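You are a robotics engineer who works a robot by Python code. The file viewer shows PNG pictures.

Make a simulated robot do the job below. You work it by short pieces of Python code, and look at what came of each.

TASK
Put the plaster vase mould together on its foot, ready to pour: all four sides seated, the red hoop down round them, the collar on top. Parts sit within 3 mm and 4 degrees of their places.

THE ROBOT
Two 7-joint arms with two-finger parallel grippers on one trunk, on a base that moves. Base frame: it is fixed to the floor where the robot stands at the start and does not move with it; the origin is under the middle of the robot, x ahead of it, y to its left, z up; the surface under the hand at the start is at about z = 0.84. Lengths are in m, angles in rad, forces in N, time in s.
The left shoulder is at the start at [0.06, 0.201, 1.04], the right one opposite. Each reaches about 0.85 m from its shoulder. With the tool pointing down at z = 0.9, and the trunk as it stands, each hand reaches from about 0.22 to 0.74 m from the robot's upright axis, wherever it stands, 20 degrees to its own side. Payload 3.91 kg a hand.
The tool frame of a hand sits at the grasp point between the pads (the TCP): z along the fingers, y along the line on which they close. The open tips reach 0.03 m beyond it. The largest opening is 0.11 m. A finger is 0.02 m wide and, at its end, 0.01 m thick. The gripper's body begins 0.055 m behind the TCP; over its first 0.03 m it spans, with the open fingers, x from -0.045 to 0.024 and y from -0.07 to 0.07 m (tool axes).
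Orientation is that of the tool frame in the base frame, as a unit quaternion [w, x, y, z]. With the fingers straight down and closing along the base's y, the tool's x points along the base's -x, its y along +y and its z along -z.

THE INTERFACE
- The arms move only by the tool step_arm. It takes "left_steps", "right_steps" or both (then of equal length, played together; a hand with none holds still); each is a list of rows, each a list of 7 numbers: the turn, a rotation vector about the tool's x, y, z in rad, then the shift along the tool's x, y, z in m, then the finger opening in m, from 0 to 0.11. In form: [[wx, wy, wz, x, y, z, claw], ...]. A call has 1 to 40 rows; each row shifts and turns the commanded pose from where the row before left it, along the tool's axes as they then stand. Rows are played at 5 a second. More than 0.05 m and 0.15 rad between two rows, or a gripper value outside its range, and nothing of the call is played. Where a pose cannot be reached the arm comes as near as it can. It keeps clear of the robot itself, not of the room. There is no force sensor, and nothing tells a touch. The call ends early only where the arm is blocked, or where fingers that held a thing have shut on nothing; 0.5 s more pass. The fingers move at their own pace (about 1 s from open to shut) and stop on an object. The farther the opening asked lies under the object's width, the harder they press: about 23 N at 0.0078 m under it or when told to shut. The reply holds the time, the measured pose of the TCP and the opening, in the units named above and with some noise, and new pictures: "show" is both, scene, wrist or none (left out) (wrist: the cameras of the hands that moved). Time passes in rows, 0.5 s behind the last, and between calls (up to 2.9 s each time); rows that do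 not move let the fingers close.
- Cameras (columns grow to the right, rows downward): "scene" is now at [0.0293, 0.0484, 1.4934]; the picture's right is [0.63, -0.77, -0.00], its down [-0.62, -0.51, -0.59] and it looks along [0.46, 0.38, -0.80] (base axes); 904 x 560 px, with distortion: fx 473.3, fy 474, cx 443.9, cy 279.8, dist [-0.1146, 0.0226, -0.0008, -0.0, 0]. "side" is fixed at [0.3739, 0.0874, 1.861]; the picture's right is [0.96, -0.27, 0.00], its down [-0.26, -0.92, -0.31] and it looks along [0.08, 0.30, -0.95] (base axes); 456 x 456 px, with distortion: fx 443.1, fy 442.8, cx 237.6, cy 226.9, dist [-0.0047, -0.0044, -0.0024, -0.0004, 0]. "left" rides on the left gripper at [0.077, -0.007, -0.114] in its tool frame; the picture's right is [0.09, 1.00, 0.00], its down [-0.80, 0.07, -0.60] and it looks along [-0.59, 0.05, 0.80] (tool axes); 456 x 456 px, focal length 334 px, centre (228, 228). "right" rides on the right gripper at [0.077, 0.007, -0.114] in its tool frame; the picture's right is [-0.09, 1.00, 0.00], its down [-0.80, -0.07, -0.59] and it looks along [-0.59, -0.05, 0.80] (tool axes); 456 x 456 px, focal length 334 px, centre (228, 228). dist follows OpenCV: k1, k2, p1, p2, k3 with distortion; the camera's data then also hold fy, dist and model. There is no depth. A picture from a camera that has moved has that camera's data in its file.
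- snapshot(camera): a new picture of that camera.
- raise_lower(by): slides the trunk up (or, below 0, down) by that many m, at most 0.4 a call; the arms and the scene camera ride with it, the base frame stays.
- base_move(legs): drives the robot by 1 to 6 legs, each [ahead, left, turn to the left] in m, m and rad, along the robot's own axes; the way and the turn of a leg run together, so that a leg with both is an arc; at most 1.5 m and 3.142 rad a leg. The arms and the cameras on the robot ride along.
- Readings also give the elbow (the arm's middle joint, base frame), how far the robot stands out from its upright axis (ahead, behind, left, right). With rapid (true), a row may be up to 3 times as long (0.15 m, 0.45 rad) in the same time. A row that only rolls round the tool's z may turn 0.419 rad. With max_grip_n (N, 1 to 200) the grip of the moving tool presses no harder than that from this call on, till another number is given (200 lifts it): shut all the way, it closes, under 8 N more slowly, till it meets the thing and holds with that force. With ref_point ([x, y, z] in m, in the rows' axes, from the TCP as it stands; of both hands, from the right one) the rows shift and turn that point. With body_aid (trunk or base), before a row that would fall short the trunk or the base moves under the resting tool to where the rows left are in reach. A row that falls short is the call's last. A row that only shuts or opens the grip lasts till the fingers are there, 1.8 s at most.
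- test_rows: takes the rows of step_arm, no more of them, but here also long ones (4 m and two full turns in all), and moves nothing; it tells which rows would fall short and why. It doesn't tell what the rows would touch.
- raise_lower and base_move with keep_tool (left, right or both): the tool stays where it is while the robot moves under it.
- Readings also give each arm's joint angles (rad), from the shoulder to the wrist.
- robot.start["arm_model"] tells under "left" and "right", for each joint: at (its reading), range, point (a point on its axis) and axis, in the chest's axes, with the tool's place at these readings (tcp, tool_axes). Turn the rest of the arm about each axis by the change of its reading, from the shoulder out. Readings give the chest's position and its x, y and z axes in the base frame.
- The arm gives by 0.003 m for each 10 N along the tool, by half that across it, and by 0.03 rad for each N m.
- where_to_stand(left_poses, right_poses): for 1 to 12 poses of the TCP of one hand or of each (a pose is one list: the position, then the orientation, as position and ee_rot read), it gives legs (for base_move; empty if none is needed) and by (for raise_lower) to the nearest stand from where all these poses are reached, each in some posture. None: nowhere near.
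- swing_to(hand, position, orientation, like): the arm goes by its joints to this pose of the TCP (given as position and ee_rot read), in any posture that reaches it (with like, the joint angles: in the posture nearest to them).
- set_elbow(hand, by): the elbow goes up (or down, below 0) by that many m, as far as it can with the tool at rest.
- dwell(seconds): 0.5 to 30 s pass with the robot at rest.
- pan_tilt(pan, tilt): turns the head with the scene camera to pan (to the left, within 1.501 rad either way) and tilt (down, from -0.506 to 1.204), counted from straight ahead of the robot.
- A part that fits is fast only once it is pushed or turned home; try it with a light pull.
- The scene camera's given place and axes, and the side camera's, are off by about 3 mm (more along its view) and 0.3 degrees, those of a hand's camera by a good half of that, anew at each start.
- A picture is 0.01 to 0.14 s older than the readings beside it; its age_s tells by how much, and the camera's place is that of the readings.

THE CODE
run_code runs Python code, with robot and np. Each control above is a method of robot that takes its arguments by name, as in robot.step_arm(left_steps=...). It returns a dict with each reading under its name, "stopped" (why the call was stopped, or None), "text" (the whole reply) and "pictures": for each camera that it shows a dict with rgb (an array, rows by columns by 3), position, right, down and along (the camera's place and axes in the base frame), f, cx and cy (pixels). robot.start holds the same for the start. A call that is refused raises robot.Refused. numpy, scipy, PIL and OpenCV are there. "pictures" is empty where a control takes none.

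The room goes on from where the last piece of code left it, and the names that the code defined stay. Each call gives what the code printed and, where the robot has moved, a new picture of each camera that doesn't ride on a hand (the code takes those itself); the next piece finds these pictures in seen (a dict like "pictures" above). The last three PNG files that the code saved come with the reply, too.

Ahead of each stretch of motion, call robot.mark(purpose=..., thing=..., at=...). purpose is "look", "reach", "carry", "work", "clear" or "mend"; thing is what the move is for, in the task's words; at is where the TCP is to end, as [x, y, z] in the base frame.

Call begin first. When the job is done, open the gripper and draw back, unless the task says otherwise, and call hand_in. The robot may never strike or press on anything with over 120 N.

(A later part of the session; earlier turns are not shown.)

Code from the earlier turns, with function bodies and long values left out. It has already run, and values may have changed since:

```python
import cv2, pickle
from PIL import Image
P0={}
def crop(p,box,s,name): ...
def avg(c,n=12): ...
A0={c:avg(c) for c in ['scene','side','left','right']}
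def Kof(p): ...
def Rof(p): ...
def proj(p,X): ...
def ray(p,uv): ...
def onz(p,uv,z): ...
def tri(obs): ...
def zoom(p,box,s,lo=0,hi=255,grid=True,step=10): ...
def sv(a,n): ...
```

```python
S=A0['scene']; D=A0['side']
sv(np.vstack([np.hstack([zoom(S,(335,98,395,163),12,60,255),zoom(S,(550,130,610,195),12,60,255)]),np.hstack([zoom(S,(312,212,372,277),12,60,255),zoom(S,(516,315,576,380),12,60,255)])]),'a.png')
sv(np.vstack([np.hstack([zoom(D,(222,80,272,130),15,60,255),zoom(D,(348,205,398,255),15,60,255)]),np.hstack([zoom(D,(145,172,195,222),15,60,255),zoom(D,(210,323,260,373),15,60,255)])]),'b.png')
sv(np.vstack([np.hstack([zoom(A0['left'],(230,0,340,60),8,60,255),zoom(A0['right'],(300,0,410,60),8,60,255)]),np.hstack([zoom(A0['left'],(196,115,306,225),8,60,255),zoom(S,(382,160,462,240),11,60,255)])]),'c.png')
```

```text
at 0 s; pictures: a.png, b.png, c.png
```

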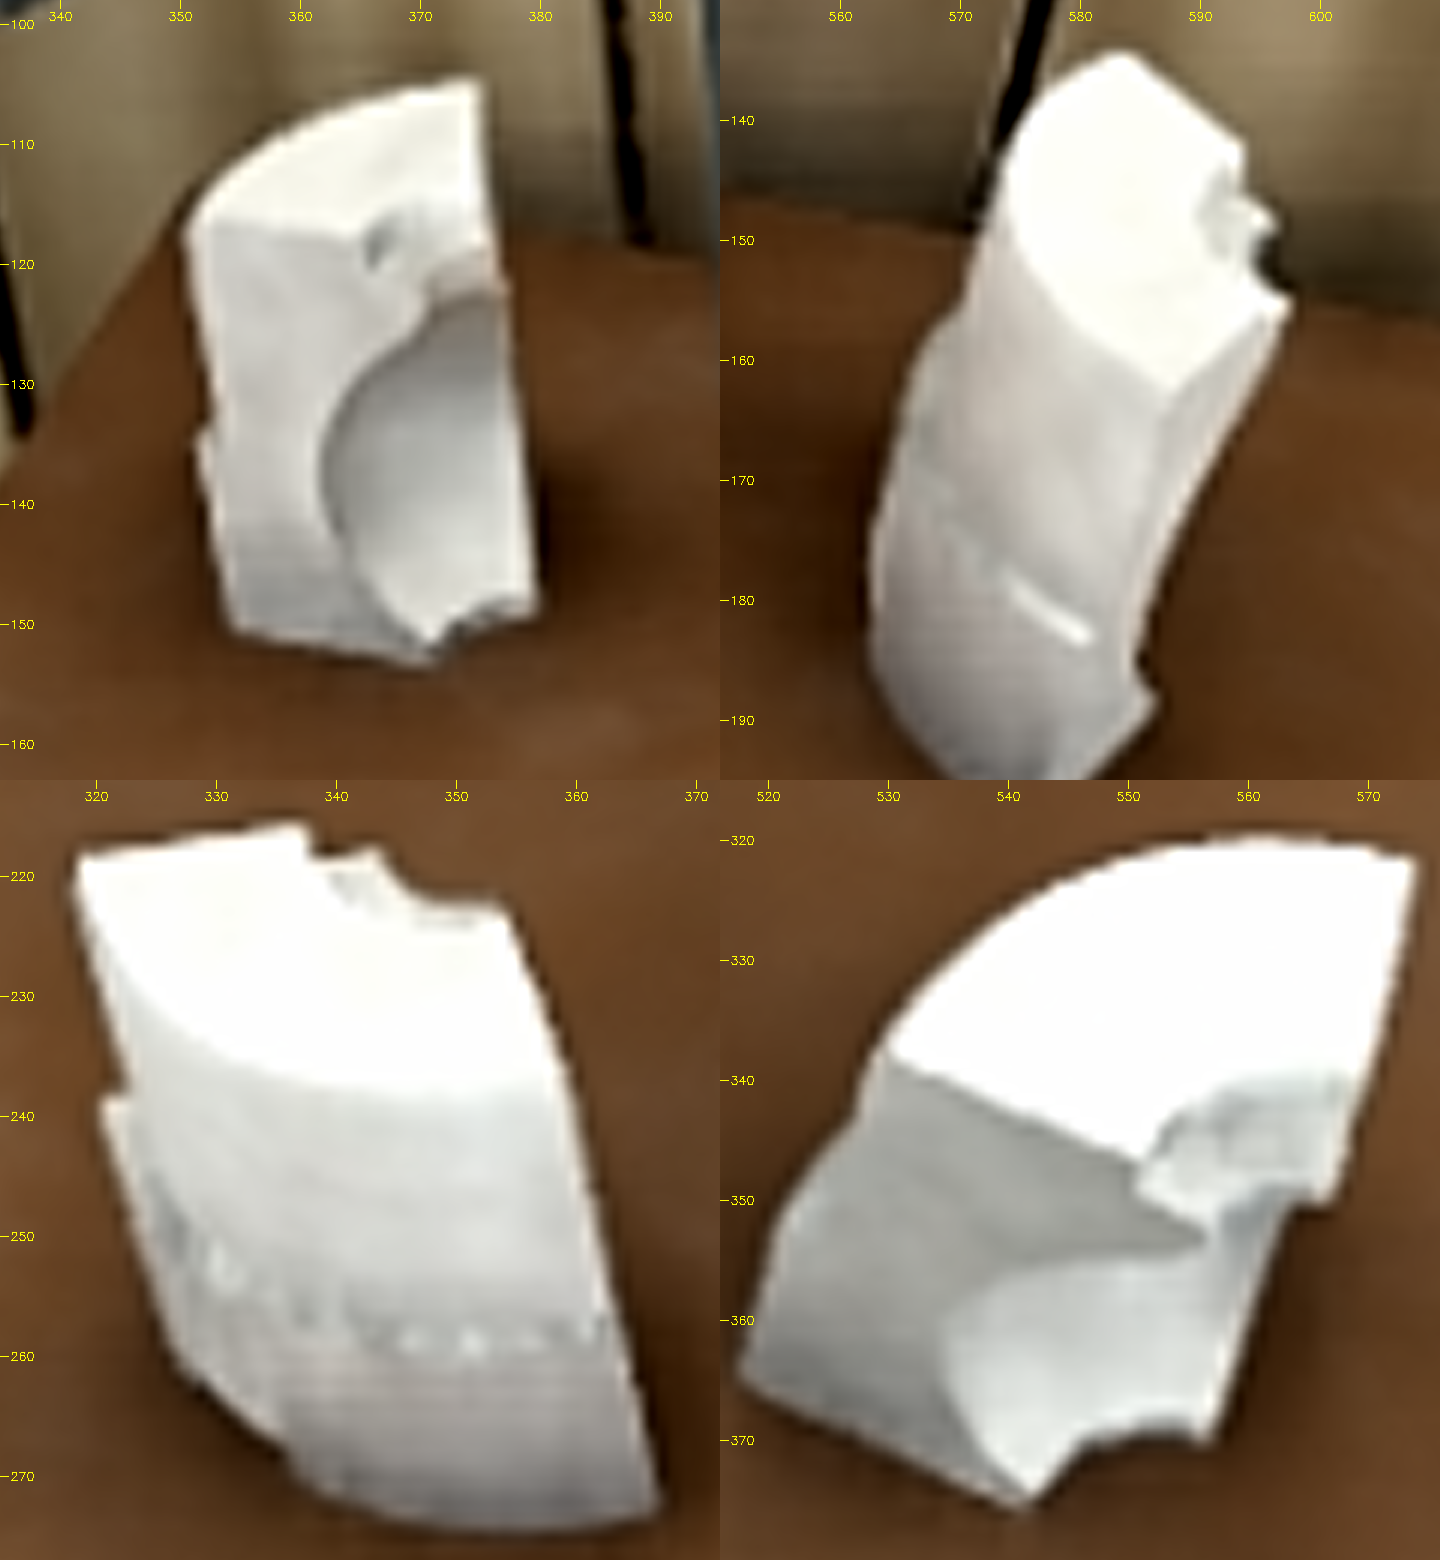

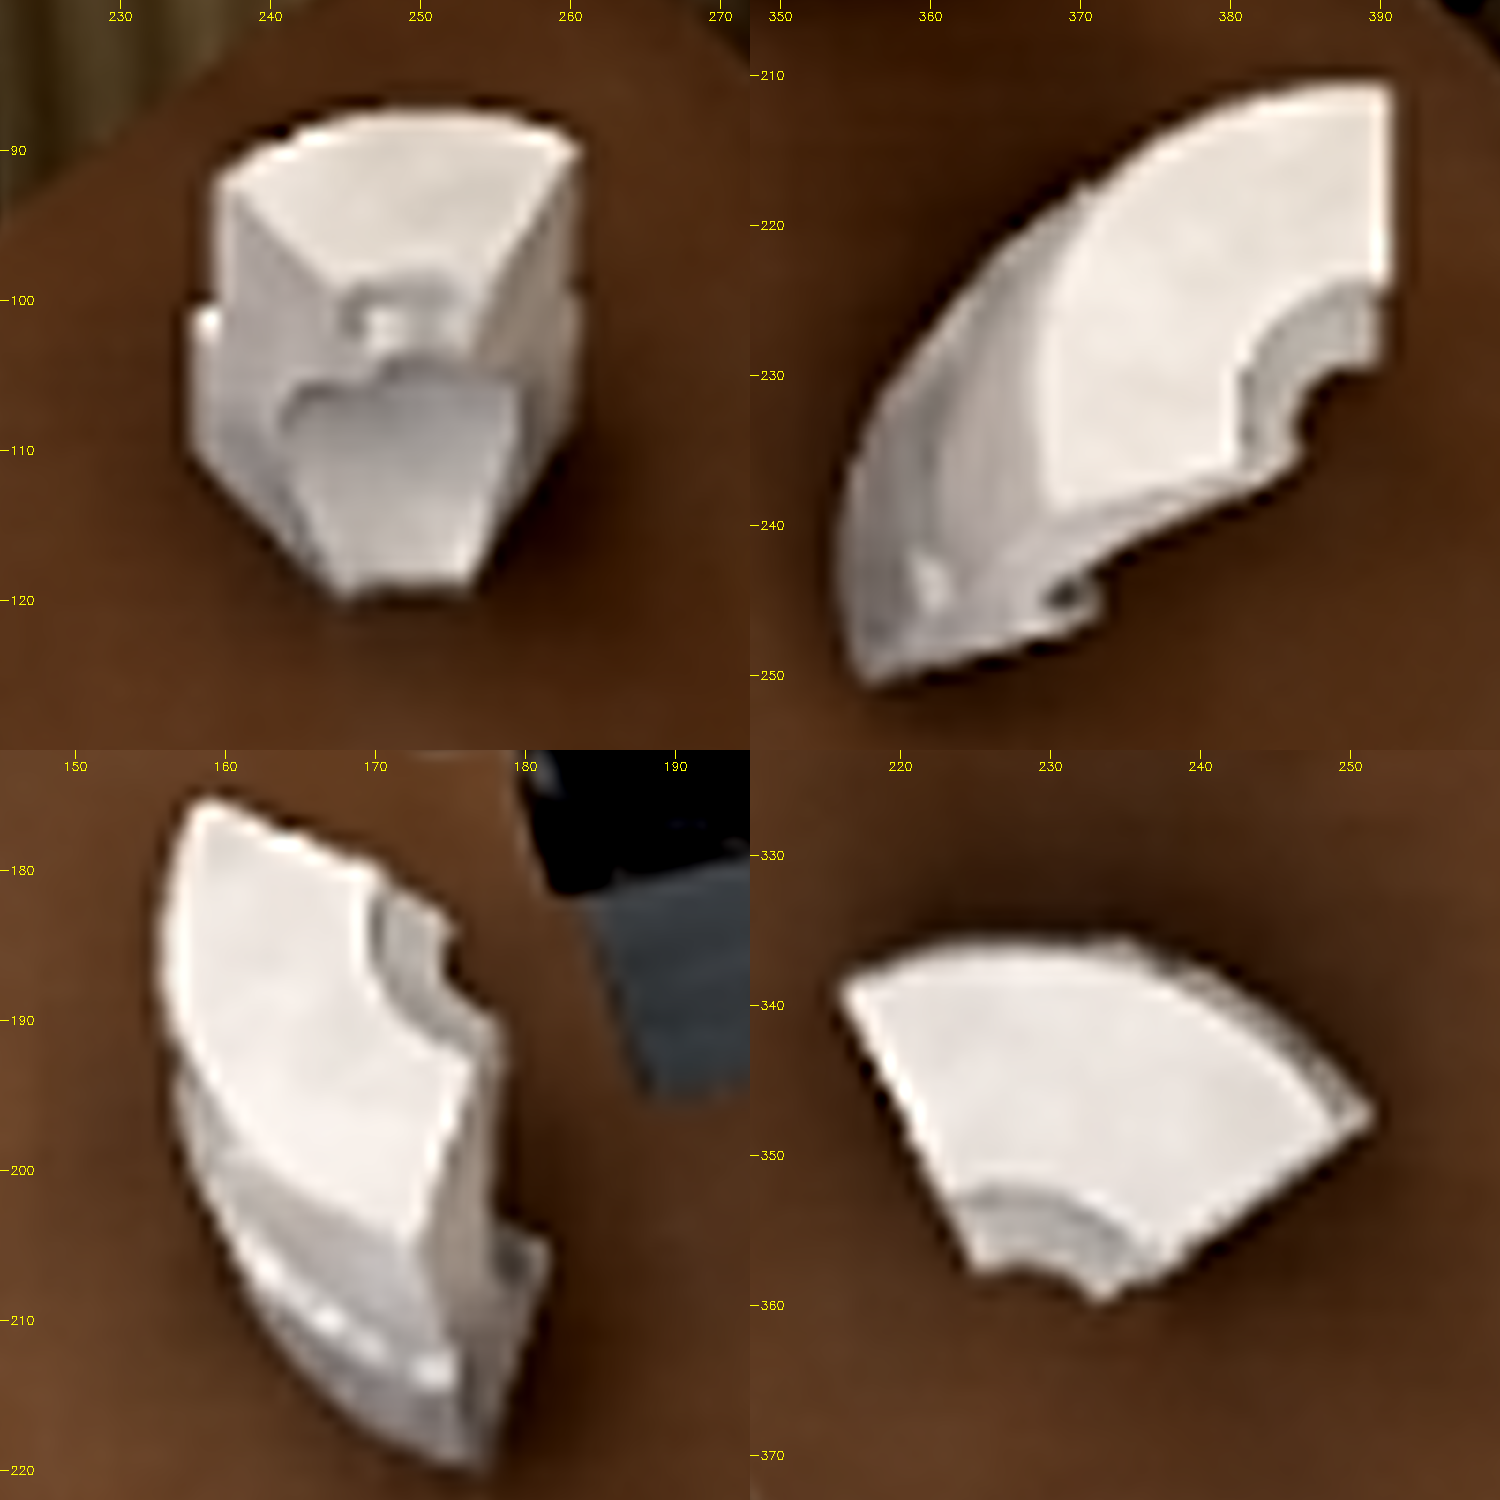

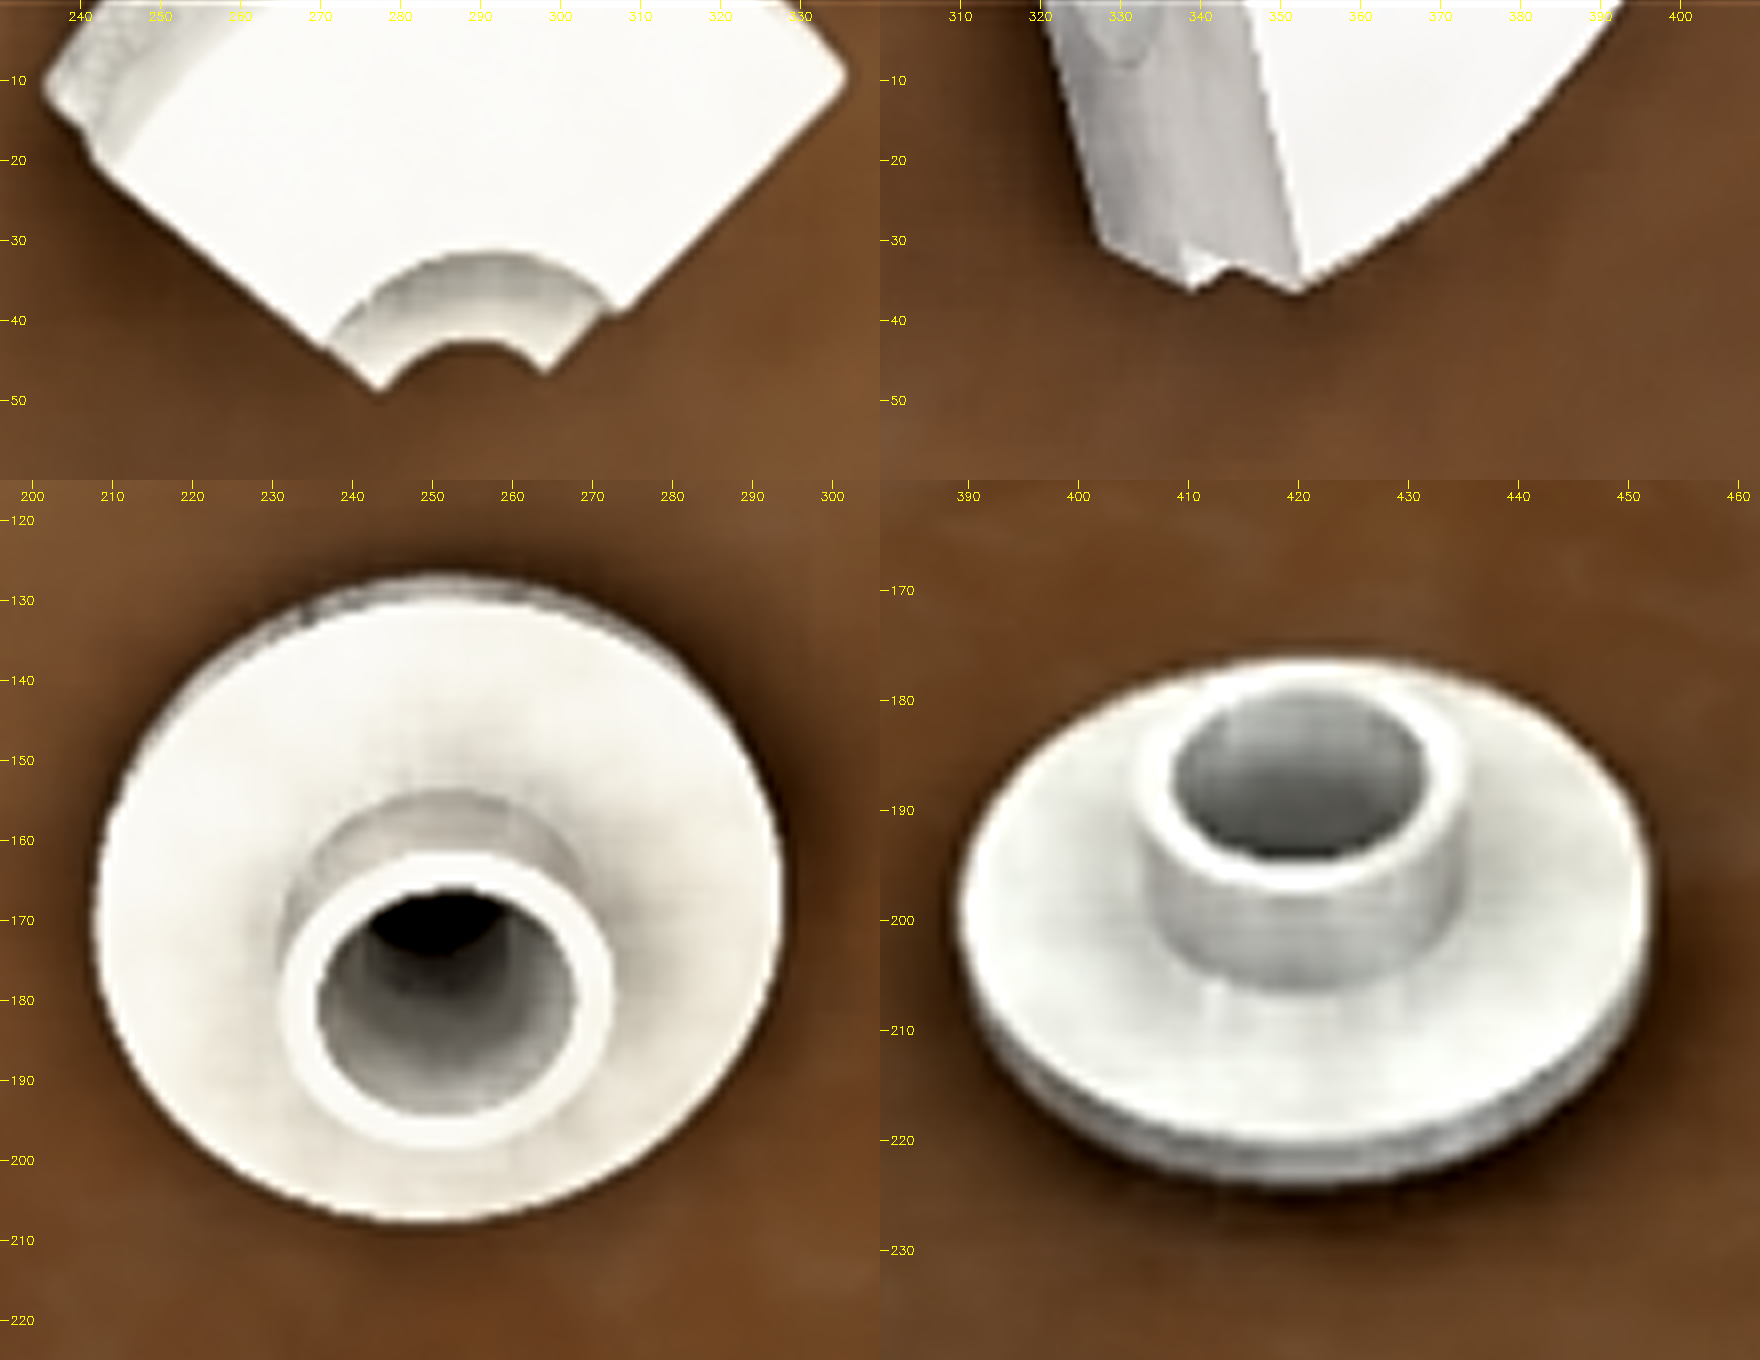

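```python
np.set_printoptions(precision=4,suppress=True,linewidth=150)
def zp(x0,y0,s,ox=0,oy=0): return lambda X,Y: np.array([x0+(X-ox)/s,y0+(Y-oy)/s])
sA=zp(335,98,12); sB=zp(550,130,12,720); sC=zp(312,212,12,0,780); sD=zp(516,315,12,720,780)
dA=zp(222,80,15); dB=zp(348,205,15,750); dC=zp(145,172,15,0,750); dD=zp(210,323,15,750,750)
lC=zp(230,0,8); rD=zp(300,0,8,880)
L=A0['left']; Rr=A0['right']
pts={
'A_o1':[(S,sA(186,225)),(D,dA(215,180))],'A_o2':[(S,sA(480,78)),(D,dA(583,145))],'A_i1':[(S,sA(362,238)),(D,dA(338,297))],
'A_b1':[(S,sA(232,630)),(D,dA(190,450))],'A_bi1':[(S,sA(430,668)),(D,dA(338,603))],'A_bi2':[(S,sA(540,612)),(D,dA(472,597))],
'B_o1':[(S,sB(1125,48)),(D,dB(1392,83))],'B_o2':[(S,sB(1172,392)),(D,dB(1050,515))],'B_i1':[(S,sB(1245,148)),(D,dB(1390,283))],
'C_o1':[(S,sC(74,855)),(D,dC(197,793)),(L,lC(850,77))],'C_o2':[(S,sC(558,1075)),(D,dC(417,1250)),(L,lC(108,180))],'C_i1':[(S,sC(305,820)),(D,dC(382,868)),(L,lC(622,316))],'C_i2':[(S,sC(512,918)),(D,dC(472,1058)),(L,lC(325,350))],
'C_b2':[(S,sC(662,1510)),(D,dC(487,1475))],
'D_o1':[(S,sD(882,1055)),(D,dD(836,985))],'D_o2':[(S,sD(1418,860)),(D,dD(1340,1133)),(Rr,rD(1303,295))],'D_i1':[(S,sD(1145,1163)),(D,dD(950,1197))],'D_i2':[(S,sD(1362,1078)),(D,dD(1170,1258))],
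'foot_c':[(S,np.array([546.7,233.5])),(D,np.array([303.7,268.2])),(Rr,np.array([435.2,178.2]))],
'collar_top':[(S,np.array([420.2,186.8])),(D,np.array([247.3,179.7])),(L,np.array([251.8,180.2]))],
}
T={}
for k,o in pts.items():
    T[k],e=tri(o); print(k,T[k],e)
```

```text
A_o1 [0.5458 0.7149 0.9337] [array([0.05, 0.02]), array([-0.03, -0.03])]
A_o2 [0.6048 0.7033 0.9364] [array([0.03, 0.01]), array([-0.02, -0.02])]
A_i1 [0.5587 0.6859 0.9366] [array([-0.17, -0.07]), array([0.11, 0.11])]
A_b1 [0.543  0.7196 0.8485] [array([-0.35, -0.14]), array([0.21, 0.23])]
A_bi1 [0.5597 0.6853 0.8461] [array([-0.02, -0.01]), array([0.01, 0.01])]
A_bi2 [0.5822 0.6794 0.8476] [array([0.02, 0.01]), array([-0.01, -0.01])]
B_o1 [0.7949 0.3236 0.9343] [array([-0.47, -0.19]), array([0.24, 0.37])]
B_o2 [0.7218 0.2751 0.9347] [array([-0.15, -0.06]), array([0.07, 0.12])]
B_i1 [0.7822 0.2946 0.9359] [array([-0.18, -0.07]), array([0.09, 0.14])]
C_o1 [0.3144 0.548  0.9359] [array([ 0.01, -0.09]), array([0.11, 0.12]), array([ 0.36, -0.34])]
C_o2 [0.3302 0.4689 0.9328] [array([0.52, 0.02]), array([ 0.22, -0.38]), array([ 0.07, -1.67])]
C_i1 [0.3389 0.5285 0.9357] [array([-0.17, -0.11]), array([0.19, 0.09]), array([ 0.08, -0.35])]
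C_i2 [0.3454 0.4955 0.933 ] [array([-0.46, -0.16]), array([0.42, 0.09]), array([-0.19, -0.63])]
C_b2 [0.3273 0.4633 0.8455] [array([0.17, 0.06]), array([-0.08, -0.09])]
D_o1 [0.3483 0.1601 0.9312] [array([-0.63, -0.31]), array([0.2 , 0.43])]
D_o2 [0.4104 0.124  0.9306] [array([0.42, 0.11]), array([ 0.72, -0.27]), array([ 0.83, -2.64])]
D_i1 [0.356  0.1292 0.9303] [array([-0.51, -0.26]), array([0.15, 0.35])]
D_i2 [0.3823 0.1147 0.9283] [array([0.22, 0.11]), array([-0.06, -0.15])]
foot_c [0.581  0.2634 0.8686] [array([0.15, 0.34]), array([0.4 , 0.09]), array([ 1.07, -0.4 ])]
collar_top [0.5134 0.5028 0.8873] [array([-0.28,  0.49]), array([-0.23,  0.09]), array([-0.09,  1.21])]
at 0 s; pictures: none, as the robot has not moved
```

```python
from scipy.spatial.transform import Rotation as Rot
from scipy.optimize import least_squares
from scipy.ndimage import map_coordinates
# first: ortho views of the tops
def ortho(p,c,z,half=0.08,res=0.0002,lo=60,hi=255):
    n=int(2*half/res); g=(np.arange(n)-n/2)*res
    X,Y=np.meshgrid(c[0]+g,c[1]-g)
    uv=proj(p,np.c_[X.ravel(),Y.ravel(),np.full(X.size,z)]).astype(np.float32)
    o=cv2.remap(p.get('rgbf',p['rgb']).astype(np.float32),uv[:,0].reshape(n,n),uv[:,1].reshape(n,n),cv2.INTER_CUBIC)
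    return np.ascontiguousarray(np.clip((o-lo)/(hi-lo)*255,0,255).astype(np.uint8))
fs=zp(496,195,12); fd=zp(264,230,14)
for nm,p,z_,c,ends in [('side',D,0.864,None,[(fd(262,320),fd(435,450)),(fd(797,320),fd(685,422)),(fd(893,710),fd(678,600)),(fd(305,778),fd(468,627))]),
                    ('scene',S,0.864,None,[(fs(250,467),fs(460,478)),(fs(642,240),fs(628,340)),(fs(985,443),fs(745,468)),(fs(575,765),fs(590,615))])]:
    c=T['foot_c']
    for a,b in ends:
        Xa=onz(p,a,z_)[0]; Xb=onz(p,b,z_)[0]
        print(nm,np.degrees(np.arctan2(*(Xa-c)[1::-1])).round(1),np.degrees(np.arctan2(*(Xa-Xb)[1::-1])).round(1),np.linalg.norm((Xa-c)[:2]).round(4))
for k in [fd(617,232),fd(868,485),fd(580,842),fd(250,607)]:
    X=onz(D,k,0.871)[0]; print('key',np.degrees(np.arctan2(*(X-c)[1::-1])).round(1),np.linalg.norm((X-c)[:2]).round(4))
def isect(a,b,c,d):
    t=np.linalg.solve(np.c_[(b-a)[:2],(c-d)[:2]],(c-a)[:2]); return a[:2]+t[0]*(b-a)[:2]
for nm,f,q in [('A',dA,[(215,180),(338,297),(583,145),(478,282)]),('B',dB,[(1392,83),(1390,283),(1050,515),(1238,467)]),('C',dC,[(197,793),(382,868),(417,1250),(472,1058)]),('D',dD,[(836,985),(950,1197),(1340,1133),(1165,1260)])]:
    X=[onz(D,f(*u),0.934)[0] for u in q]; c=isect(*X)
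    print(nm,c,[np.linalg.norm(x[:2]-c).round(4) for x in X],[np.degrees(np.arctan2(*(x[:2]-c)[::-1])).round(1) for x in X])
sv(np.hstack([zoom(S,(368,275,458,360),10,0,200),zoom(D,(150,238,214,298),850/60,0,200)[:850]]),'a.png')
sv(np.hstack([zoom(S,(310,20,430,140),8,0,200),zoom(S,(630,170,810,330),6,0,200)]),'b.png')
sv(zoom(L,(0,130,456,290),4,0,200,step=20),'c.png')
```

```text
side 125.8 125.9 0.0605
side 26.6 26.1 0.0561
side -43.3 -43.8 0.0603
side -153.2 -153.4 0.0579
scene 125.3 125.6 0.053
scene 25.4 25.8 0.0526
scene -41.9 -42.6 0.0599
scene -152.7 -152.4 0.0544
key 62.0 0.0521
key -6.6 0.0508
key -105.2 0.0508
key 177.8 0.053
A [0.567 0.672] [np.float64(0.0475), np.float64(0.0178), np.float64(0.0506), np.float64(0.0193)] [np.float64(116.4), np.float64(116.4), np.float64(40.5), np.float64(40.5)]
B [0.7744 0.2745] [np.float64(0.0542), np.float64(0.0226), np.float64(0.0524), np.float64(0.0234)] [np.float64(67.8), np.float64(67.8), np.float64(178.9), np.float64(178.9)]
C [0.3554 0.5159] [np.float64(0.0532), np.float64(0.0218), np.float64(0.0547), np.float64(0.0231)] [np.float64(141.0), np.float64(141.0), np.float64(-118.2), np.float64(-118.2)]
D [0.3615 0.1071] [np.float64(0.0553), np.float64(0.0234), np.float64(0.05), np.float64(0.0212)] [np.float64(103.9), np.float64(103.9), np.float64(19.4), np.float64(19.4)]
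at 0 s; pictures: a.png, c.png
```

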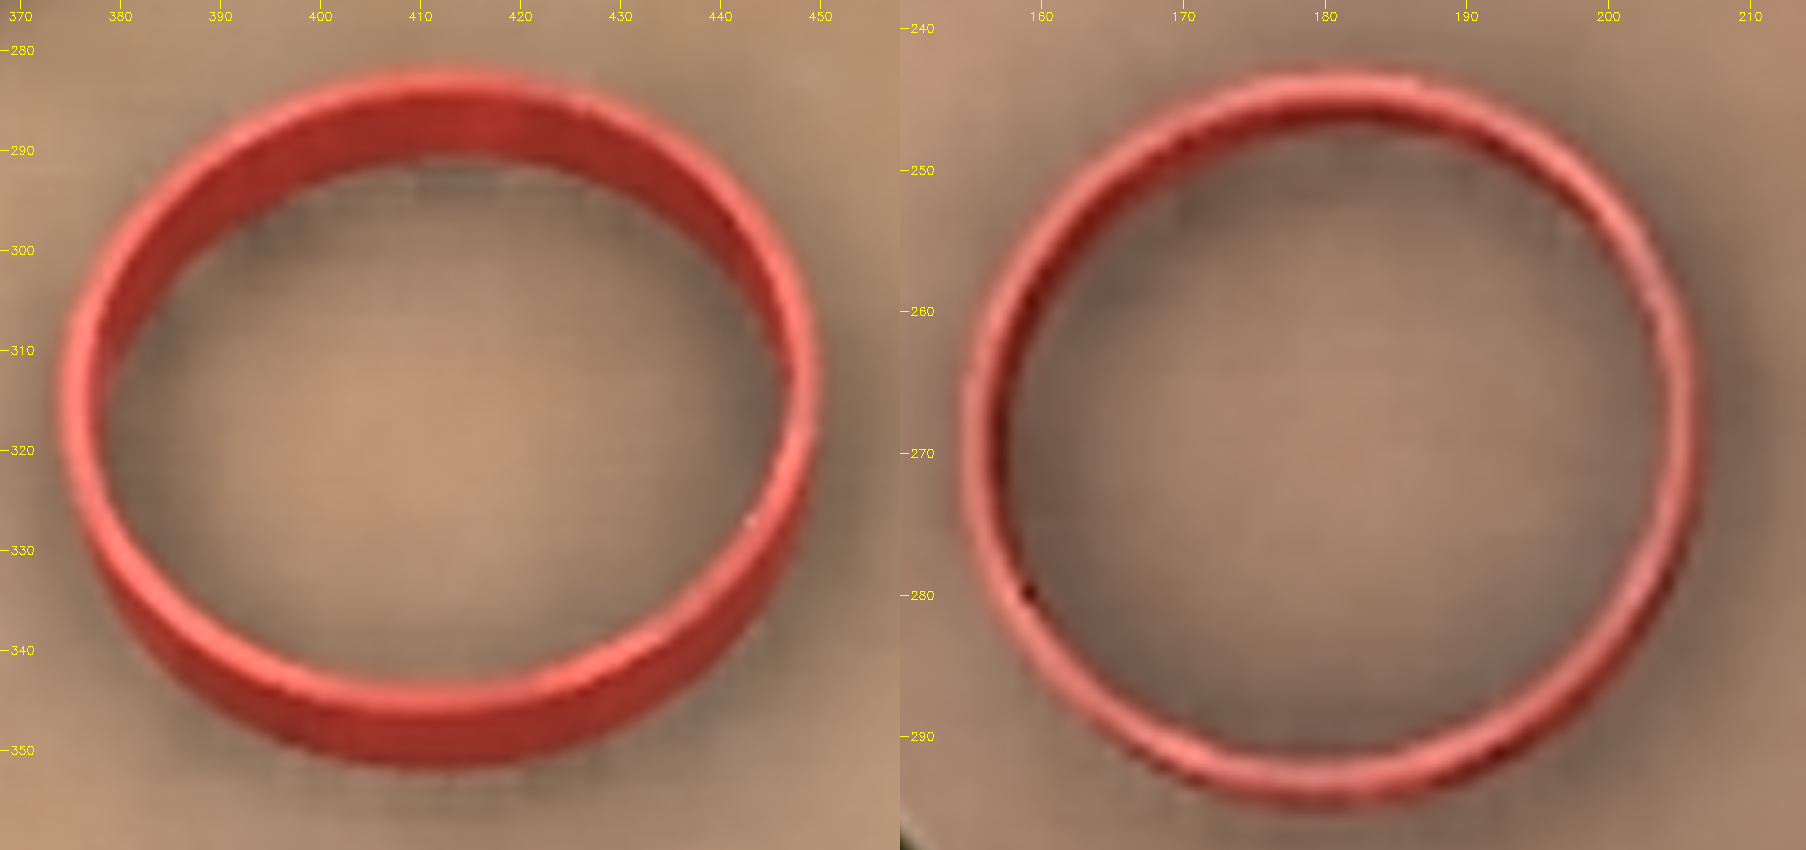

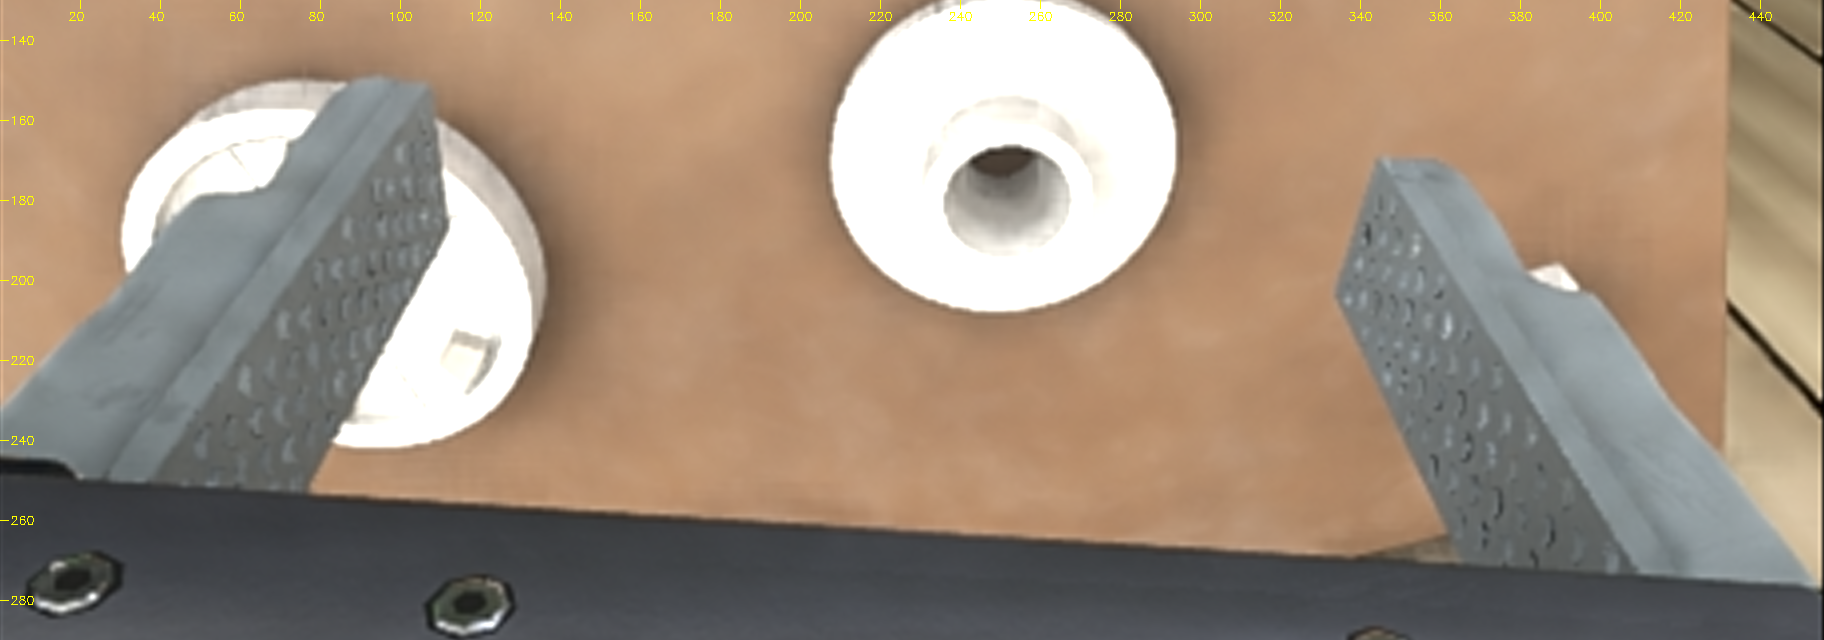

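```python
rad=np.radians
M=dict(zt=0.845,H=0.088,hs=0.036,R1=0.058,R2b=0.053,R2t=0.052,r3=0.021,d3=0.007,r4=0.012,rb=0.02,gap=0.0003,
 A_x=0.566,A_y=0.669,A_m=rad(78.5),A_h=rad(34.5),B_x=0.7744,B_y=0.2755,B_m=rad(123.3),B_h=rad(55),
 C_x=0.3545,C_y=0.515,C_m=rad(191.4),C_h=rad(50),D_x=0.3615,D_y=0.109,D_m=rad(61),D_h=rad(40.5),
 F_x=0.581,F_y=0.2634,Rf=0.0715,hf=0.025,Ri=0.0615,fl=0.019,rbt=0.0165,rbb=0.019,hb=0.024,
 l0=rad(26),l1=rad(125.7),l2=rad(207),l3=rad(-43),
 K_x=0.5134,K_y=0.5028,KR=0.057,Kz1=0.007,Kz2=0.019,Kr=0.025,Kri=0.019,Kz3=0.044,
 O_x=0.,O_y=0.,ORo=0.0585,ORi=0.054,Oh=0.018)
X=onz(D,[180.3,268.5],0.863)[0]; X2=onz(S,[411.8,313.3],0.863)[0]; print(X,X2)
M['O_x'],M['O_y']=(X[:2]+X2[:2])/2
for o in 'ABCDFKO':
    for k in ['z','rx','ry']: M[o+'_'+k]=0.
for o in 'FKO': M[o+'_m']=0.
def arc(r,z,a0,a1,n): 
    t=a0+(a1-a0)*(np.arange(n)+.5)/n
    return np.c_[r*np.cos(t),r*np.sin(t),np.full(n,z)],np.c_[-np.sin(t),np.cos(t),np.zeros(n)]
def seg(a,b,n,m=0.1):
    a=np.array(a,float);b=np.array(b,float);t=np.linspace(m,1-m,n)[:,None]
    return a+(b-a)*t,np.tile((b-a)/np.linalg.norm(b-a),(n,1))
def edges(o,m,camloc):
    E=[]
    ca=np.arctan2(camloc[1],camloc[0]); cd=np.hypot(camloc[0],camloc[1])
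    def limb(r0,z0,r1,z1,n):
        for s in (-1,1):
            rr=r0+(r1-r0)*(camloc[2]-z0)/(z1-z0)
            t=ca+s*np.arccos(np.clip(rr/cd,-1,1))
            E.append(seg([r0*np.cos(t),r0*np.sin(t),z0],[r1*np.cos(t),r1*np.sin(t),z1],n))
    if o in 'ABCD':
        h=m[o+'_h'];H=m['H'];g=m['gap']
        for r,z,n in [(m['R2t'],H,24),(m['R1'],m['hs'],16),(m['R1'],0,16),(m['r3'],H,8),(m['r4'],H-m['d3'],5)]:
            E.append(arc(r,z,-h*.94,h*.94,n))
        for s in (-1,1):
            u=np.array([np.cos(h),s*np.sin(h),0]); nn=np.array([np.sin(h),-s*np.cos(h),0])*g
            Pp=lambda r,z: u*r+nn+[0,0,z]
            E+= [seg(Pp(m['r3'],H),Pp(m['R2t'],H),12),seg(Pp(m['R2t'],H),Pp(m['R2b'],m['hs']),10),seg(Pp(m['R1'],0),Pp(m['R1'],m['hs']),8),seg(Pp(m['rb'],0),Pp(m['R1'],0),12),seg(Pp(m['r4'],H-m['d3']),Pp(m['r3']-.001,H-m['d3']),3,.25)]
        limb(m['R1'],0,m['R1'],m['hs'],6); limb(m['R2b'],m['hs'],m['R2t'],H,8)
    elif o=='F':
        for r,z,n in [(m['Rf'],m['hf'],72),(m['Rf'],0,72),(m['Ri'],m['hf'],60),(m['rbt'],m['hb'],20)]: E.append(arc(r,z,0,2*np.pi,n))
        limb(m['Rf'],0,m['Rf'],m['hf'],3)
    elif o=='K':
        for r,z,n in [(m['KR'],m['Kz1'],60),(m['KR'],m['Kz2'],60),(m['Kr'],m['Kz3'],30),(m['Kri'],m['Kz3'],30),(m['Kr'],m['Kz2']+.0003,30)]: E.append(arc(r,z,0,2*np.pi,n))
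    elif o=='O':
        for r,z,n in [(m['ORo'],m['Oh'],60),(m['ORi'],m['Oh'],60),(m['ORo'],0,60),(m.get('ORib',m['ORi']),0,60)]: E.append(arc(r,z,0,2*np.pi,n))
    return np.vstack([e[0] for e in E]),np.vstack([e[1] for e in E]),np.concatenate([np.full(len(e[0]),i) for i,e in enumerate(E)])
def inside(o,m,X,e=0.0002):
    r=np.hypot(X[...,0],X[...,1]); z=X[...,2]
    if o in 'ABCD':
        H=m['H'];h=m[o+'_h']
        ro=np.where(z<m['hs']-e,m['R1'],m['R2b']+(m['R2t']-m['R2b'])*(z-m['hs'])/(H-m['hs']))
        ri=np.interp(z,[0,.005,.02,.035,.05,.065,.073,H-m['d3']-e-1e-4,H-m['d3']-e,H],[m['rb'],.018,.032,.037,.034,.02,m['r4'],m['r4'],m['r3'],m['r3']])
        dside=X[...,0]*np.sin(h)-np.abs(X[...,1])*np.cos(h)
        return (z>e)&(z<H-e)&(r<ro-e)&(r>ri+e)&(dside>m['gap']+e)
    if o=='F': return (z>e)&(r<m['Rf']-e)&((z<m['fl']-e)|((z<m['hf']-e)&(r>m['Ri']+e))|((z<m['hb']-e)&(r<m['rbt']-e)))
    if o=='K': return (r>m['Kri']+e)&(((z>m['Kz1']+e)&(z<m['Kz2']-e)&(r<m['KR']-e))|((z>m['Kz1']+e)&(z<m['Kz3']-e)&(r<m['Kr']-e)))
    if o=='O': return (z>e)&(z<m['Oh']-e)&(r<m['ORo']-e)&(r>m['ORi']+e+(m.get('ORib',m['ORi'])-m['ORi'])*(1-z/m['Oh']))
def rv(v): return cv2.Rodrigues(np.array(v,float))[0]
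def Rz(a): return np.array([[np.cos(a),-np.sin(a),0],[np.sin(a),np.cos(a),0],[0,0,1.]])
def q2R(q): return Rot.from_quat([q[1],q[2],q[3],q[0]]).as_matrix()
# an instance name: first letter = shape; a view lists the instances it shows
def pose(i,m,v=None):
    R=rv([m[i+'_rx'],m[i+'_ry'],0])@Rz(m[i+'_m'])
    if i.endswith('h'):   # held: pose given in a z-up frame riding on the tool
        Rt,pt=v['tool'][v['holder']]; G=Rt@np.diag([-1.,1,-1])
        return G@R, pt+G@np.array([m[i+'_x'],m[i+'_y'],m[i+'_z']])
    return R,np.array([m[i+'_x'],m[i+'_y'],m['zt']+m[i+'_z']])
for c in ['scene','side','left','right']:
    for k in range(6): M[f'{c}{k}']=0.
    M[c+'b']=0.2
def camof(v,m):
    p=v['p']; c=v['cam']; R=v.setdefault('R0',Rof(p))
    R2=rv([m[c+'3'],m[c+'4'],m[c+'5']])@R
    q={k:p[k] for k in p if k in('f','fy','cx','cy','dist','rgb','rgbf')}
    q['position']=p['position']+R.T@np.array([m[c+'0'],m[c+'1'],m[c+'2']])
    q['right'],q['down'],q['along']=R2
    return q
def robotmask(p,dil=3):
    a=p.get('rgbf',p['rgb']).astype(np.float32); a=cv2.GaussianBlur(a,(0,0),.8)
    k=((a[...,2]>a[...,0]+4)&(a.mean(2)<165))|((a.mean(2)<105)&(a[...,0]-a[...,2]<10))
    k=cv2.morphologyEx(k.astype(np.uint8),cv2.MORPH_OPEN,np.ones((5,5),np.uint8))
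    return cv2.dilate(k,np.ones((2*dil+1,2*dil+1),np.uint8))>0
def hits(v,m,Xw,dirs,ts,insts,e=0.0002):
    Q=Xw[:,None,:]+dirs[:,None,:]*ts[None,:,None]; k=np.zeros(len(Xw),bool)
    for j in insts:
        Rj,tj=pose(j,m,v)
        if np.linalg.norm(tj-Xw.mean(0))>0.35: continue
        k|=inside(j[0],m,(Q-tj)@Rj,e).any(1)
    return k
def match(v,m,sr):
    q=camof(v,m); a=q.get('rgbf',q['rgb']).astype(float); Hh,Ww=a.shape[:2]
    if 'mask' not in v: v['mask']=robotmask(q,3 if v['cam'] in('left','right') else 2)
    out={}
    for i in v.get('fit',v['objs']):
        o=i[0];R,t=pose(i,m,v); X,Tn,eid=edges(o,m,R.T@(q['position']-t))
        ok=np.ones(len(X),bool)
        if o in 'ABCD': ok&=np.abs(np.arctan2(X[:,1],X[:,0]))<=m[o+'_h']+0.03
        Xw=X@R.T+t; ok&=((Xw-q['position'])@q['along'])>0.03
        if not ok.any(): continue
        uv=proj(q,Xw); d=proj(q,Xw+Tn@R.T*1e-4)-uv; d/=np.linalg.norm(d,axis=1)[:,None]+1e-12; n=np.c_[-d[:,1],d[:,0]]
        ok&=(uv[:,0]>sr+1)&(uv[:,0]<Ww-sr-2)&(uv[:,1]>sr+1)&(uv[:,1]<Hh-sr-2)
        if not ok.any(): continue
        ok[ok]&=~v['mask'][uv[ok,1].round().astype(int),uv[ok,0].round().astype(int)]
        if not ok.any(): continue
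        dc=q['position']-Xw; dist=np.linalg.norm(dc,axis=1); dc/=dist[:,None]
        ok[ok]&=~hits(v,m,Xw[ok],dc[ok],np.arange(.0005,.2,.001),v['objs'])
        idx=np.where(ok)[0]
        if len(idx)==0: continue
        sil=[]
        for s in (1,-1):
            rr=ray(q,uv[idx]+s*n[idx]*0.6); sil.append(hits(v,m,q['position']+rr*dist[idx,None],rr,np.r_[np.arange(-.1,-.01,.001),np.arange(-.01,.01,.0003),np.arange(.01,.25,.001)],v['objs'],0))
        sg=sil[1].astype(int)-sil[0].astype(int)   # +1: background on the +n side
        n=n[idx]*np.where(sg==0,1,sg)[:,None]; issil=sg!=0
        ts=np.arange(-sr-1,sr+1.01,.1)
        Q=uv[idx,None,:]+n[:,None,:]*ts[None,:,None]
        pr=cv2.remap(a.astype(np.float32),Q[...,0].astype(np.float32),Q[...,1].astype(np.float32),cv2.INTER_CUBIC)
        lum=pr@np.array([.3,.59,.11])
        if o=='O': f=np.where(issil[:,None],(pr[...,0]-pr[...,1])*1.5,pr[...,1]*1.0)
        else: f=lum
        from scipy.ndimage import gaussian_filter1d
        g=gaussian_filter1d(f,5,axis=1,order=1,mode='nearest')*10
        g=np.where(issil[:,None],-g,np.abs(g)); g=g[:,10:-10]; tt=ts[10:-10]
        k=(g*np.exp(-.5*(tt/(2*sr+2))**2)).argmax(1); gm=g[np.arange(len(k)),k]
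        good=(k>0)&(k<len(tt)-1)&(gm>np.where(issil,16,11))
        # drop inner edges that run too close to another edge
        U=uv[idx]; dd=U[:,None]-U[None]; dn=np.abs((dd*n[:,None]).sum(2)); dl=np.linalg.norm(dd,axis=2)
        near=((dn<sr+1.0)&(dl<8)&(eid[idx][:,None]!=eid[idx][None])&(np.abs(n@n.T)>.85)).any(1)
        good&=issil|~near
        if good.sum(): out[i]=(idx[good],(U+n*tt[k][:,None])[good],n[good],issil[good])
    v['m']=out
def resid(v,m):
    q=camof(v,m); rs=[np.zeros(0)]
    for i,(idx,uv,n,sil) in v['m'].items():
        R,t=pose(i,m,v); X=edges(i[0],m,R.T@(q['position']-t))[0][idx]
        rs.append((((proj(q,X@R.T+t)-uv)*n).sum(1)+sil*(m[v['cam']+'b'] if i[0]!='O' else 0))*np.where(sil,1,.7)*(0.6 if i[0]=='O' else 1))
    for k,uv in v.get('lines',[]):
        R,t=pose(v.get('foot','F'),m,v); u=np.array([np.cos(m[k]),np.sin(m[k]),0]); ab=proj(q,np.array([u*.02+[0,0,m['fl']],u*.06+[0,0,m['fl']]])@R.T+t)
        d=ab[1]-ab[0]; d/=np.linalg.norm(d); rs.append((np.array(uv)-ab[0])@[-d[1],d[0]])
    return np.concatenate(rs)*v.get('w',1)
PRI={}
for c in ['scene','side','left','right']:
    s=1 if c in('scene','side') else .55
    for k in range(6): PRI[f'{c}{k}']=(0,s*[.003,.003,.005,.0055,.0055,.0055][k])
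    PRI[c+'b']=(0.1,0.2)
PRI['gap']=(0.0003,0.0003)
def fit(views,m,free,srs=(3,2,1.5,1.2),extra=None,verbose=True,pri=None):
    m=dict(m); m0=dict(m); pr=dict(PRI); pr.update(pri or {})
    for sr in srs:
        for v in views:
            if not v.get('frozen'): match(v,m,sr*v.get('srk',1))
        def f(x):
            mm=dict(m); mm.update(zip(free,x))
            r=[resid(v,mm)/0.5 for v in views]; r=np.concatenate(r); r=np.sign(r)*np.sqrt(np.log1p(r*r))
            p=[(mm[k]-pr[k][0])/pr[k][1] if k in pr else (mm[k]-m0[k])/(0.2 if k[-2:] in('_m','_h','rx','ry') or k[0]=='l' else 0.01) for k in free]
            return np.r_[r,p,extra(mm) if extra else []]
        s=least_squares(f,[m[k] for k in free],x_scale=0.001,diff_step=None,max_nfev=12,method='lm' if False else 'trf')
        m.update(zip(free,s.x))
    sd=np.sqrt(np.diag(np.linalg.inv(s.jac.T@s.jac)))
    if verbose:
        print([(v['cam'],len(r),round(float(np.median(np.abs(r)))*1.48,2)) for v in views for r in [resid(v,m)] if len(r)])
        def fm(k,x): return f'{np.degrees(x):.2f}' if (k[-2:] in('_m','_h','rx','ry') or k in('l0','l1','l2','l3') or (k[:-1] in('scene','side','left','right') and k[-1] in '345')) else (f'{x:.2f}' if k[:-1] in('scene','side','left','right') and k[-1]=='b' else f'{x*1000:.1f}')
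        print('; '.join(f'{k} {fm(k,m[k])}±{fm(k,e)}' for k,e in zip(free,sd)))
    return m
def overlay(v,m,box,s,lo=0,hi=255,pts=True):
    q=camof(v,m); z=zoom(q,box,s,lo,hi,step=20)
    for i in v['objs']:
        R,t=pose(i,m,v); X=edges(i[0],m,R.T@(q['position']-t))[0]
        if i[0] in 'ABCD': X=X[np.abs(np.arctan2(X[:,1],X[:,0]))<=m[i[0]+'_h']+0.03]
        Xw=X@R.T+t
        Xw=Xw[((Xw-q['position'])@q['along'])>0.03]
        if not len(Xw): continue
        dc=q['position']-Xw; dc/=np.linalg.norm(dc,axis=1)[:,None]
        vis=~hits(v,m,Xw,dc,np.arange(.0005,.2,.001),v['objs'])
        for u in proj(q,Xw[vis]) if vis.any() else []:
            if np.abs(u).max()<3000: cv2.circle(z,(int(round((u[0]-box[0])*s)),int(round((u[1]-box[1])*s))),2,(0,90,255),-1)
        if pts and i in v.get('m',{}):
            for u in v['m'][i][1]: cv2.circle(z,(int(round((u[0]-box[0])*s)),int(round((u[1]-box[1])*s))),1,(0,255,0),-1)
    return z
V0=[dict(cam=c,p=A0[c],objs=list('ABCDFKO')) for c in ['scene','side','left','right']]
V0[2]['srk']=V0[3]['srk']=1.5
V0[1]['lines']=[('l1',[fd(262,320),fd(435,450),fd(370,402)]),('l0',[fd(797,320),fd(685,422),fd(740,372)]),('l3',[fd(893,710),fd(678,600),fd(785,655)]),('l2',[fd(305,778),fd(468,627),fd(332,743),fd(405,675)])]
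V0[0]['lines']=[('l1',[fs(308,467),fs(460,478)]),('l0',[fs(641,252),fs(630,322)]),('l3',[fs(968,444),fs(870,456),fs(768,468)]),('l2',[fs(576,738),fs(588,640)])]
fr=zp(366,100,8); fl_=zp(20,130,8,720)
V0[3]['lines']=[('l2',[fr(441,297),fr(505,503)]),('l0',[fr(560,720),fr(595,860)]),('l1',[fr(680,528),fr(712,513)])]
V0[2]['lines']=[('l2',[fl_(1022,298),fl_(1073,368)]),('l0',[fl_(1335,708),fl_(1410,812)])]
shape=['zt','H','hs','R1','R2b','R2t','r3','d3','r4','gap','Rf','hf','Ri','fl','rbt','hb','l0','l1','l2','l3','KR','Kz1','Kz2','Kr','Kri','Kz3','ORo','ORi','Oh']+[o+'_h' for o in 'ABCD']
poses=[o+'_'+k for o in 'ABCD' for k in 'xym']+[o+'_'+k for o in 'FKO' for k in 'xy']
cams=[f'{c}{k}' for c in ['scene','side','left','right'] for k in '012345b']
import time; t0=time.time()
M1=fit(V0,M,shape+poses+cams)
print(time.time()-t0)
sv(overlay(V0[0],M1,(310,95,610,385),4.5),'a.png'); sv(overlay(V0[1],M1,(140,75,400,370),4.5),'b.png')
sv(np.vstack([overlay(V0[2],M1,(0,0,456,250),3),overlay(V0[3],M1,(0,0,456,230),3)]),'c.png')
```

```text
[0.3077 0.3405 0.863 ] [0.3069 0.3411 0.863 ]
[('scene', 743, 0.14), ('side', 683, 0.17), ('left', 265, 0.12), ('right', 100, 0.14)]
zt 841.6±2.5; H 87.9±0.5; hs 40.4±0.7; R1 60.0±0.4; R2b 56.0±0.5; R2t 53.9±0.4; r3 23.0±0.4; d3 7.1±0.4; r4 13.0±0.4; gap 0.4±0.2; Rf 72.0±0.3; hf 24.6±0.3; Ri 62.6±0.3; fl 19.8±0.5; rbt 16.8±0.3; hb 24.4±0.6; l0 25.41±0.43; l1 125.46±0.86; l2 207.11±0.38; l3 -42.68±0.81; KR 57.0±10.0; Kz1 7.0±10.0; Kz2 15.7±9.8; Kr 28.0±0.2; Kri 21.6±0.2; Kz3 42.4±0.6; ORo 59.9±0.3; ORi 55.4±0.3; Oh 18.4±0.5; A_h 34.04±0.28; B_h 55.38±0.41; C_h 50.13±0.26; D_h 41.07±0.27; A_x 569.5±1.9; A_y 668.3±2.3; A_m 80.78±0.56; B_x 778.4±2.4; B_y 274.7±1.4; B_m 124.73±0.37; C_x 357.0±1.4; C_y 516.3±1.6; C_m 190.85±0.22; D_x 359.5±1.3; D_y 105.8±1.3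; D_m 60.55±0.30; F_x 581.7±1.7; F_y 263.8±1.2; K_x 514.2±1.7; K_y 503.6±1.6; O_x 308.3±1.3; O_y 341.8±1.2; scene0 1.7±1.4; scene1 -0.6±1.5; scene2 1.9±2.1; scene3 0.16±0.06; scene4 0.10±0.08; scene5 0.15±0.09; sceneb 0.08±0.07; side0 -0.4±2.0; side1 0.4±2.0; side2 -0.1±2.7; side3 0.02±0.11; side4 -0.07±0.11; side5 0.06±0.10; sideb 0.01±0.06; left0 0.1±1.4; left1 0.0±1.2; left2 -1.2±1.7; left3 0.02±0.10; left4 -0.02±0.10; left5 -0.13±0.10; leftb 0.17±0.10; right0 0.2±1.3; right1 -0.4±1.3; right2 -0.4±1.8; right3 -0.10±0.12; right4 -0.03±0.11; right5 0.01±0.12; rightb 0.21±0.13
26.630229234695435
at 0 s; pictures: a.png, b.png, c.png
```

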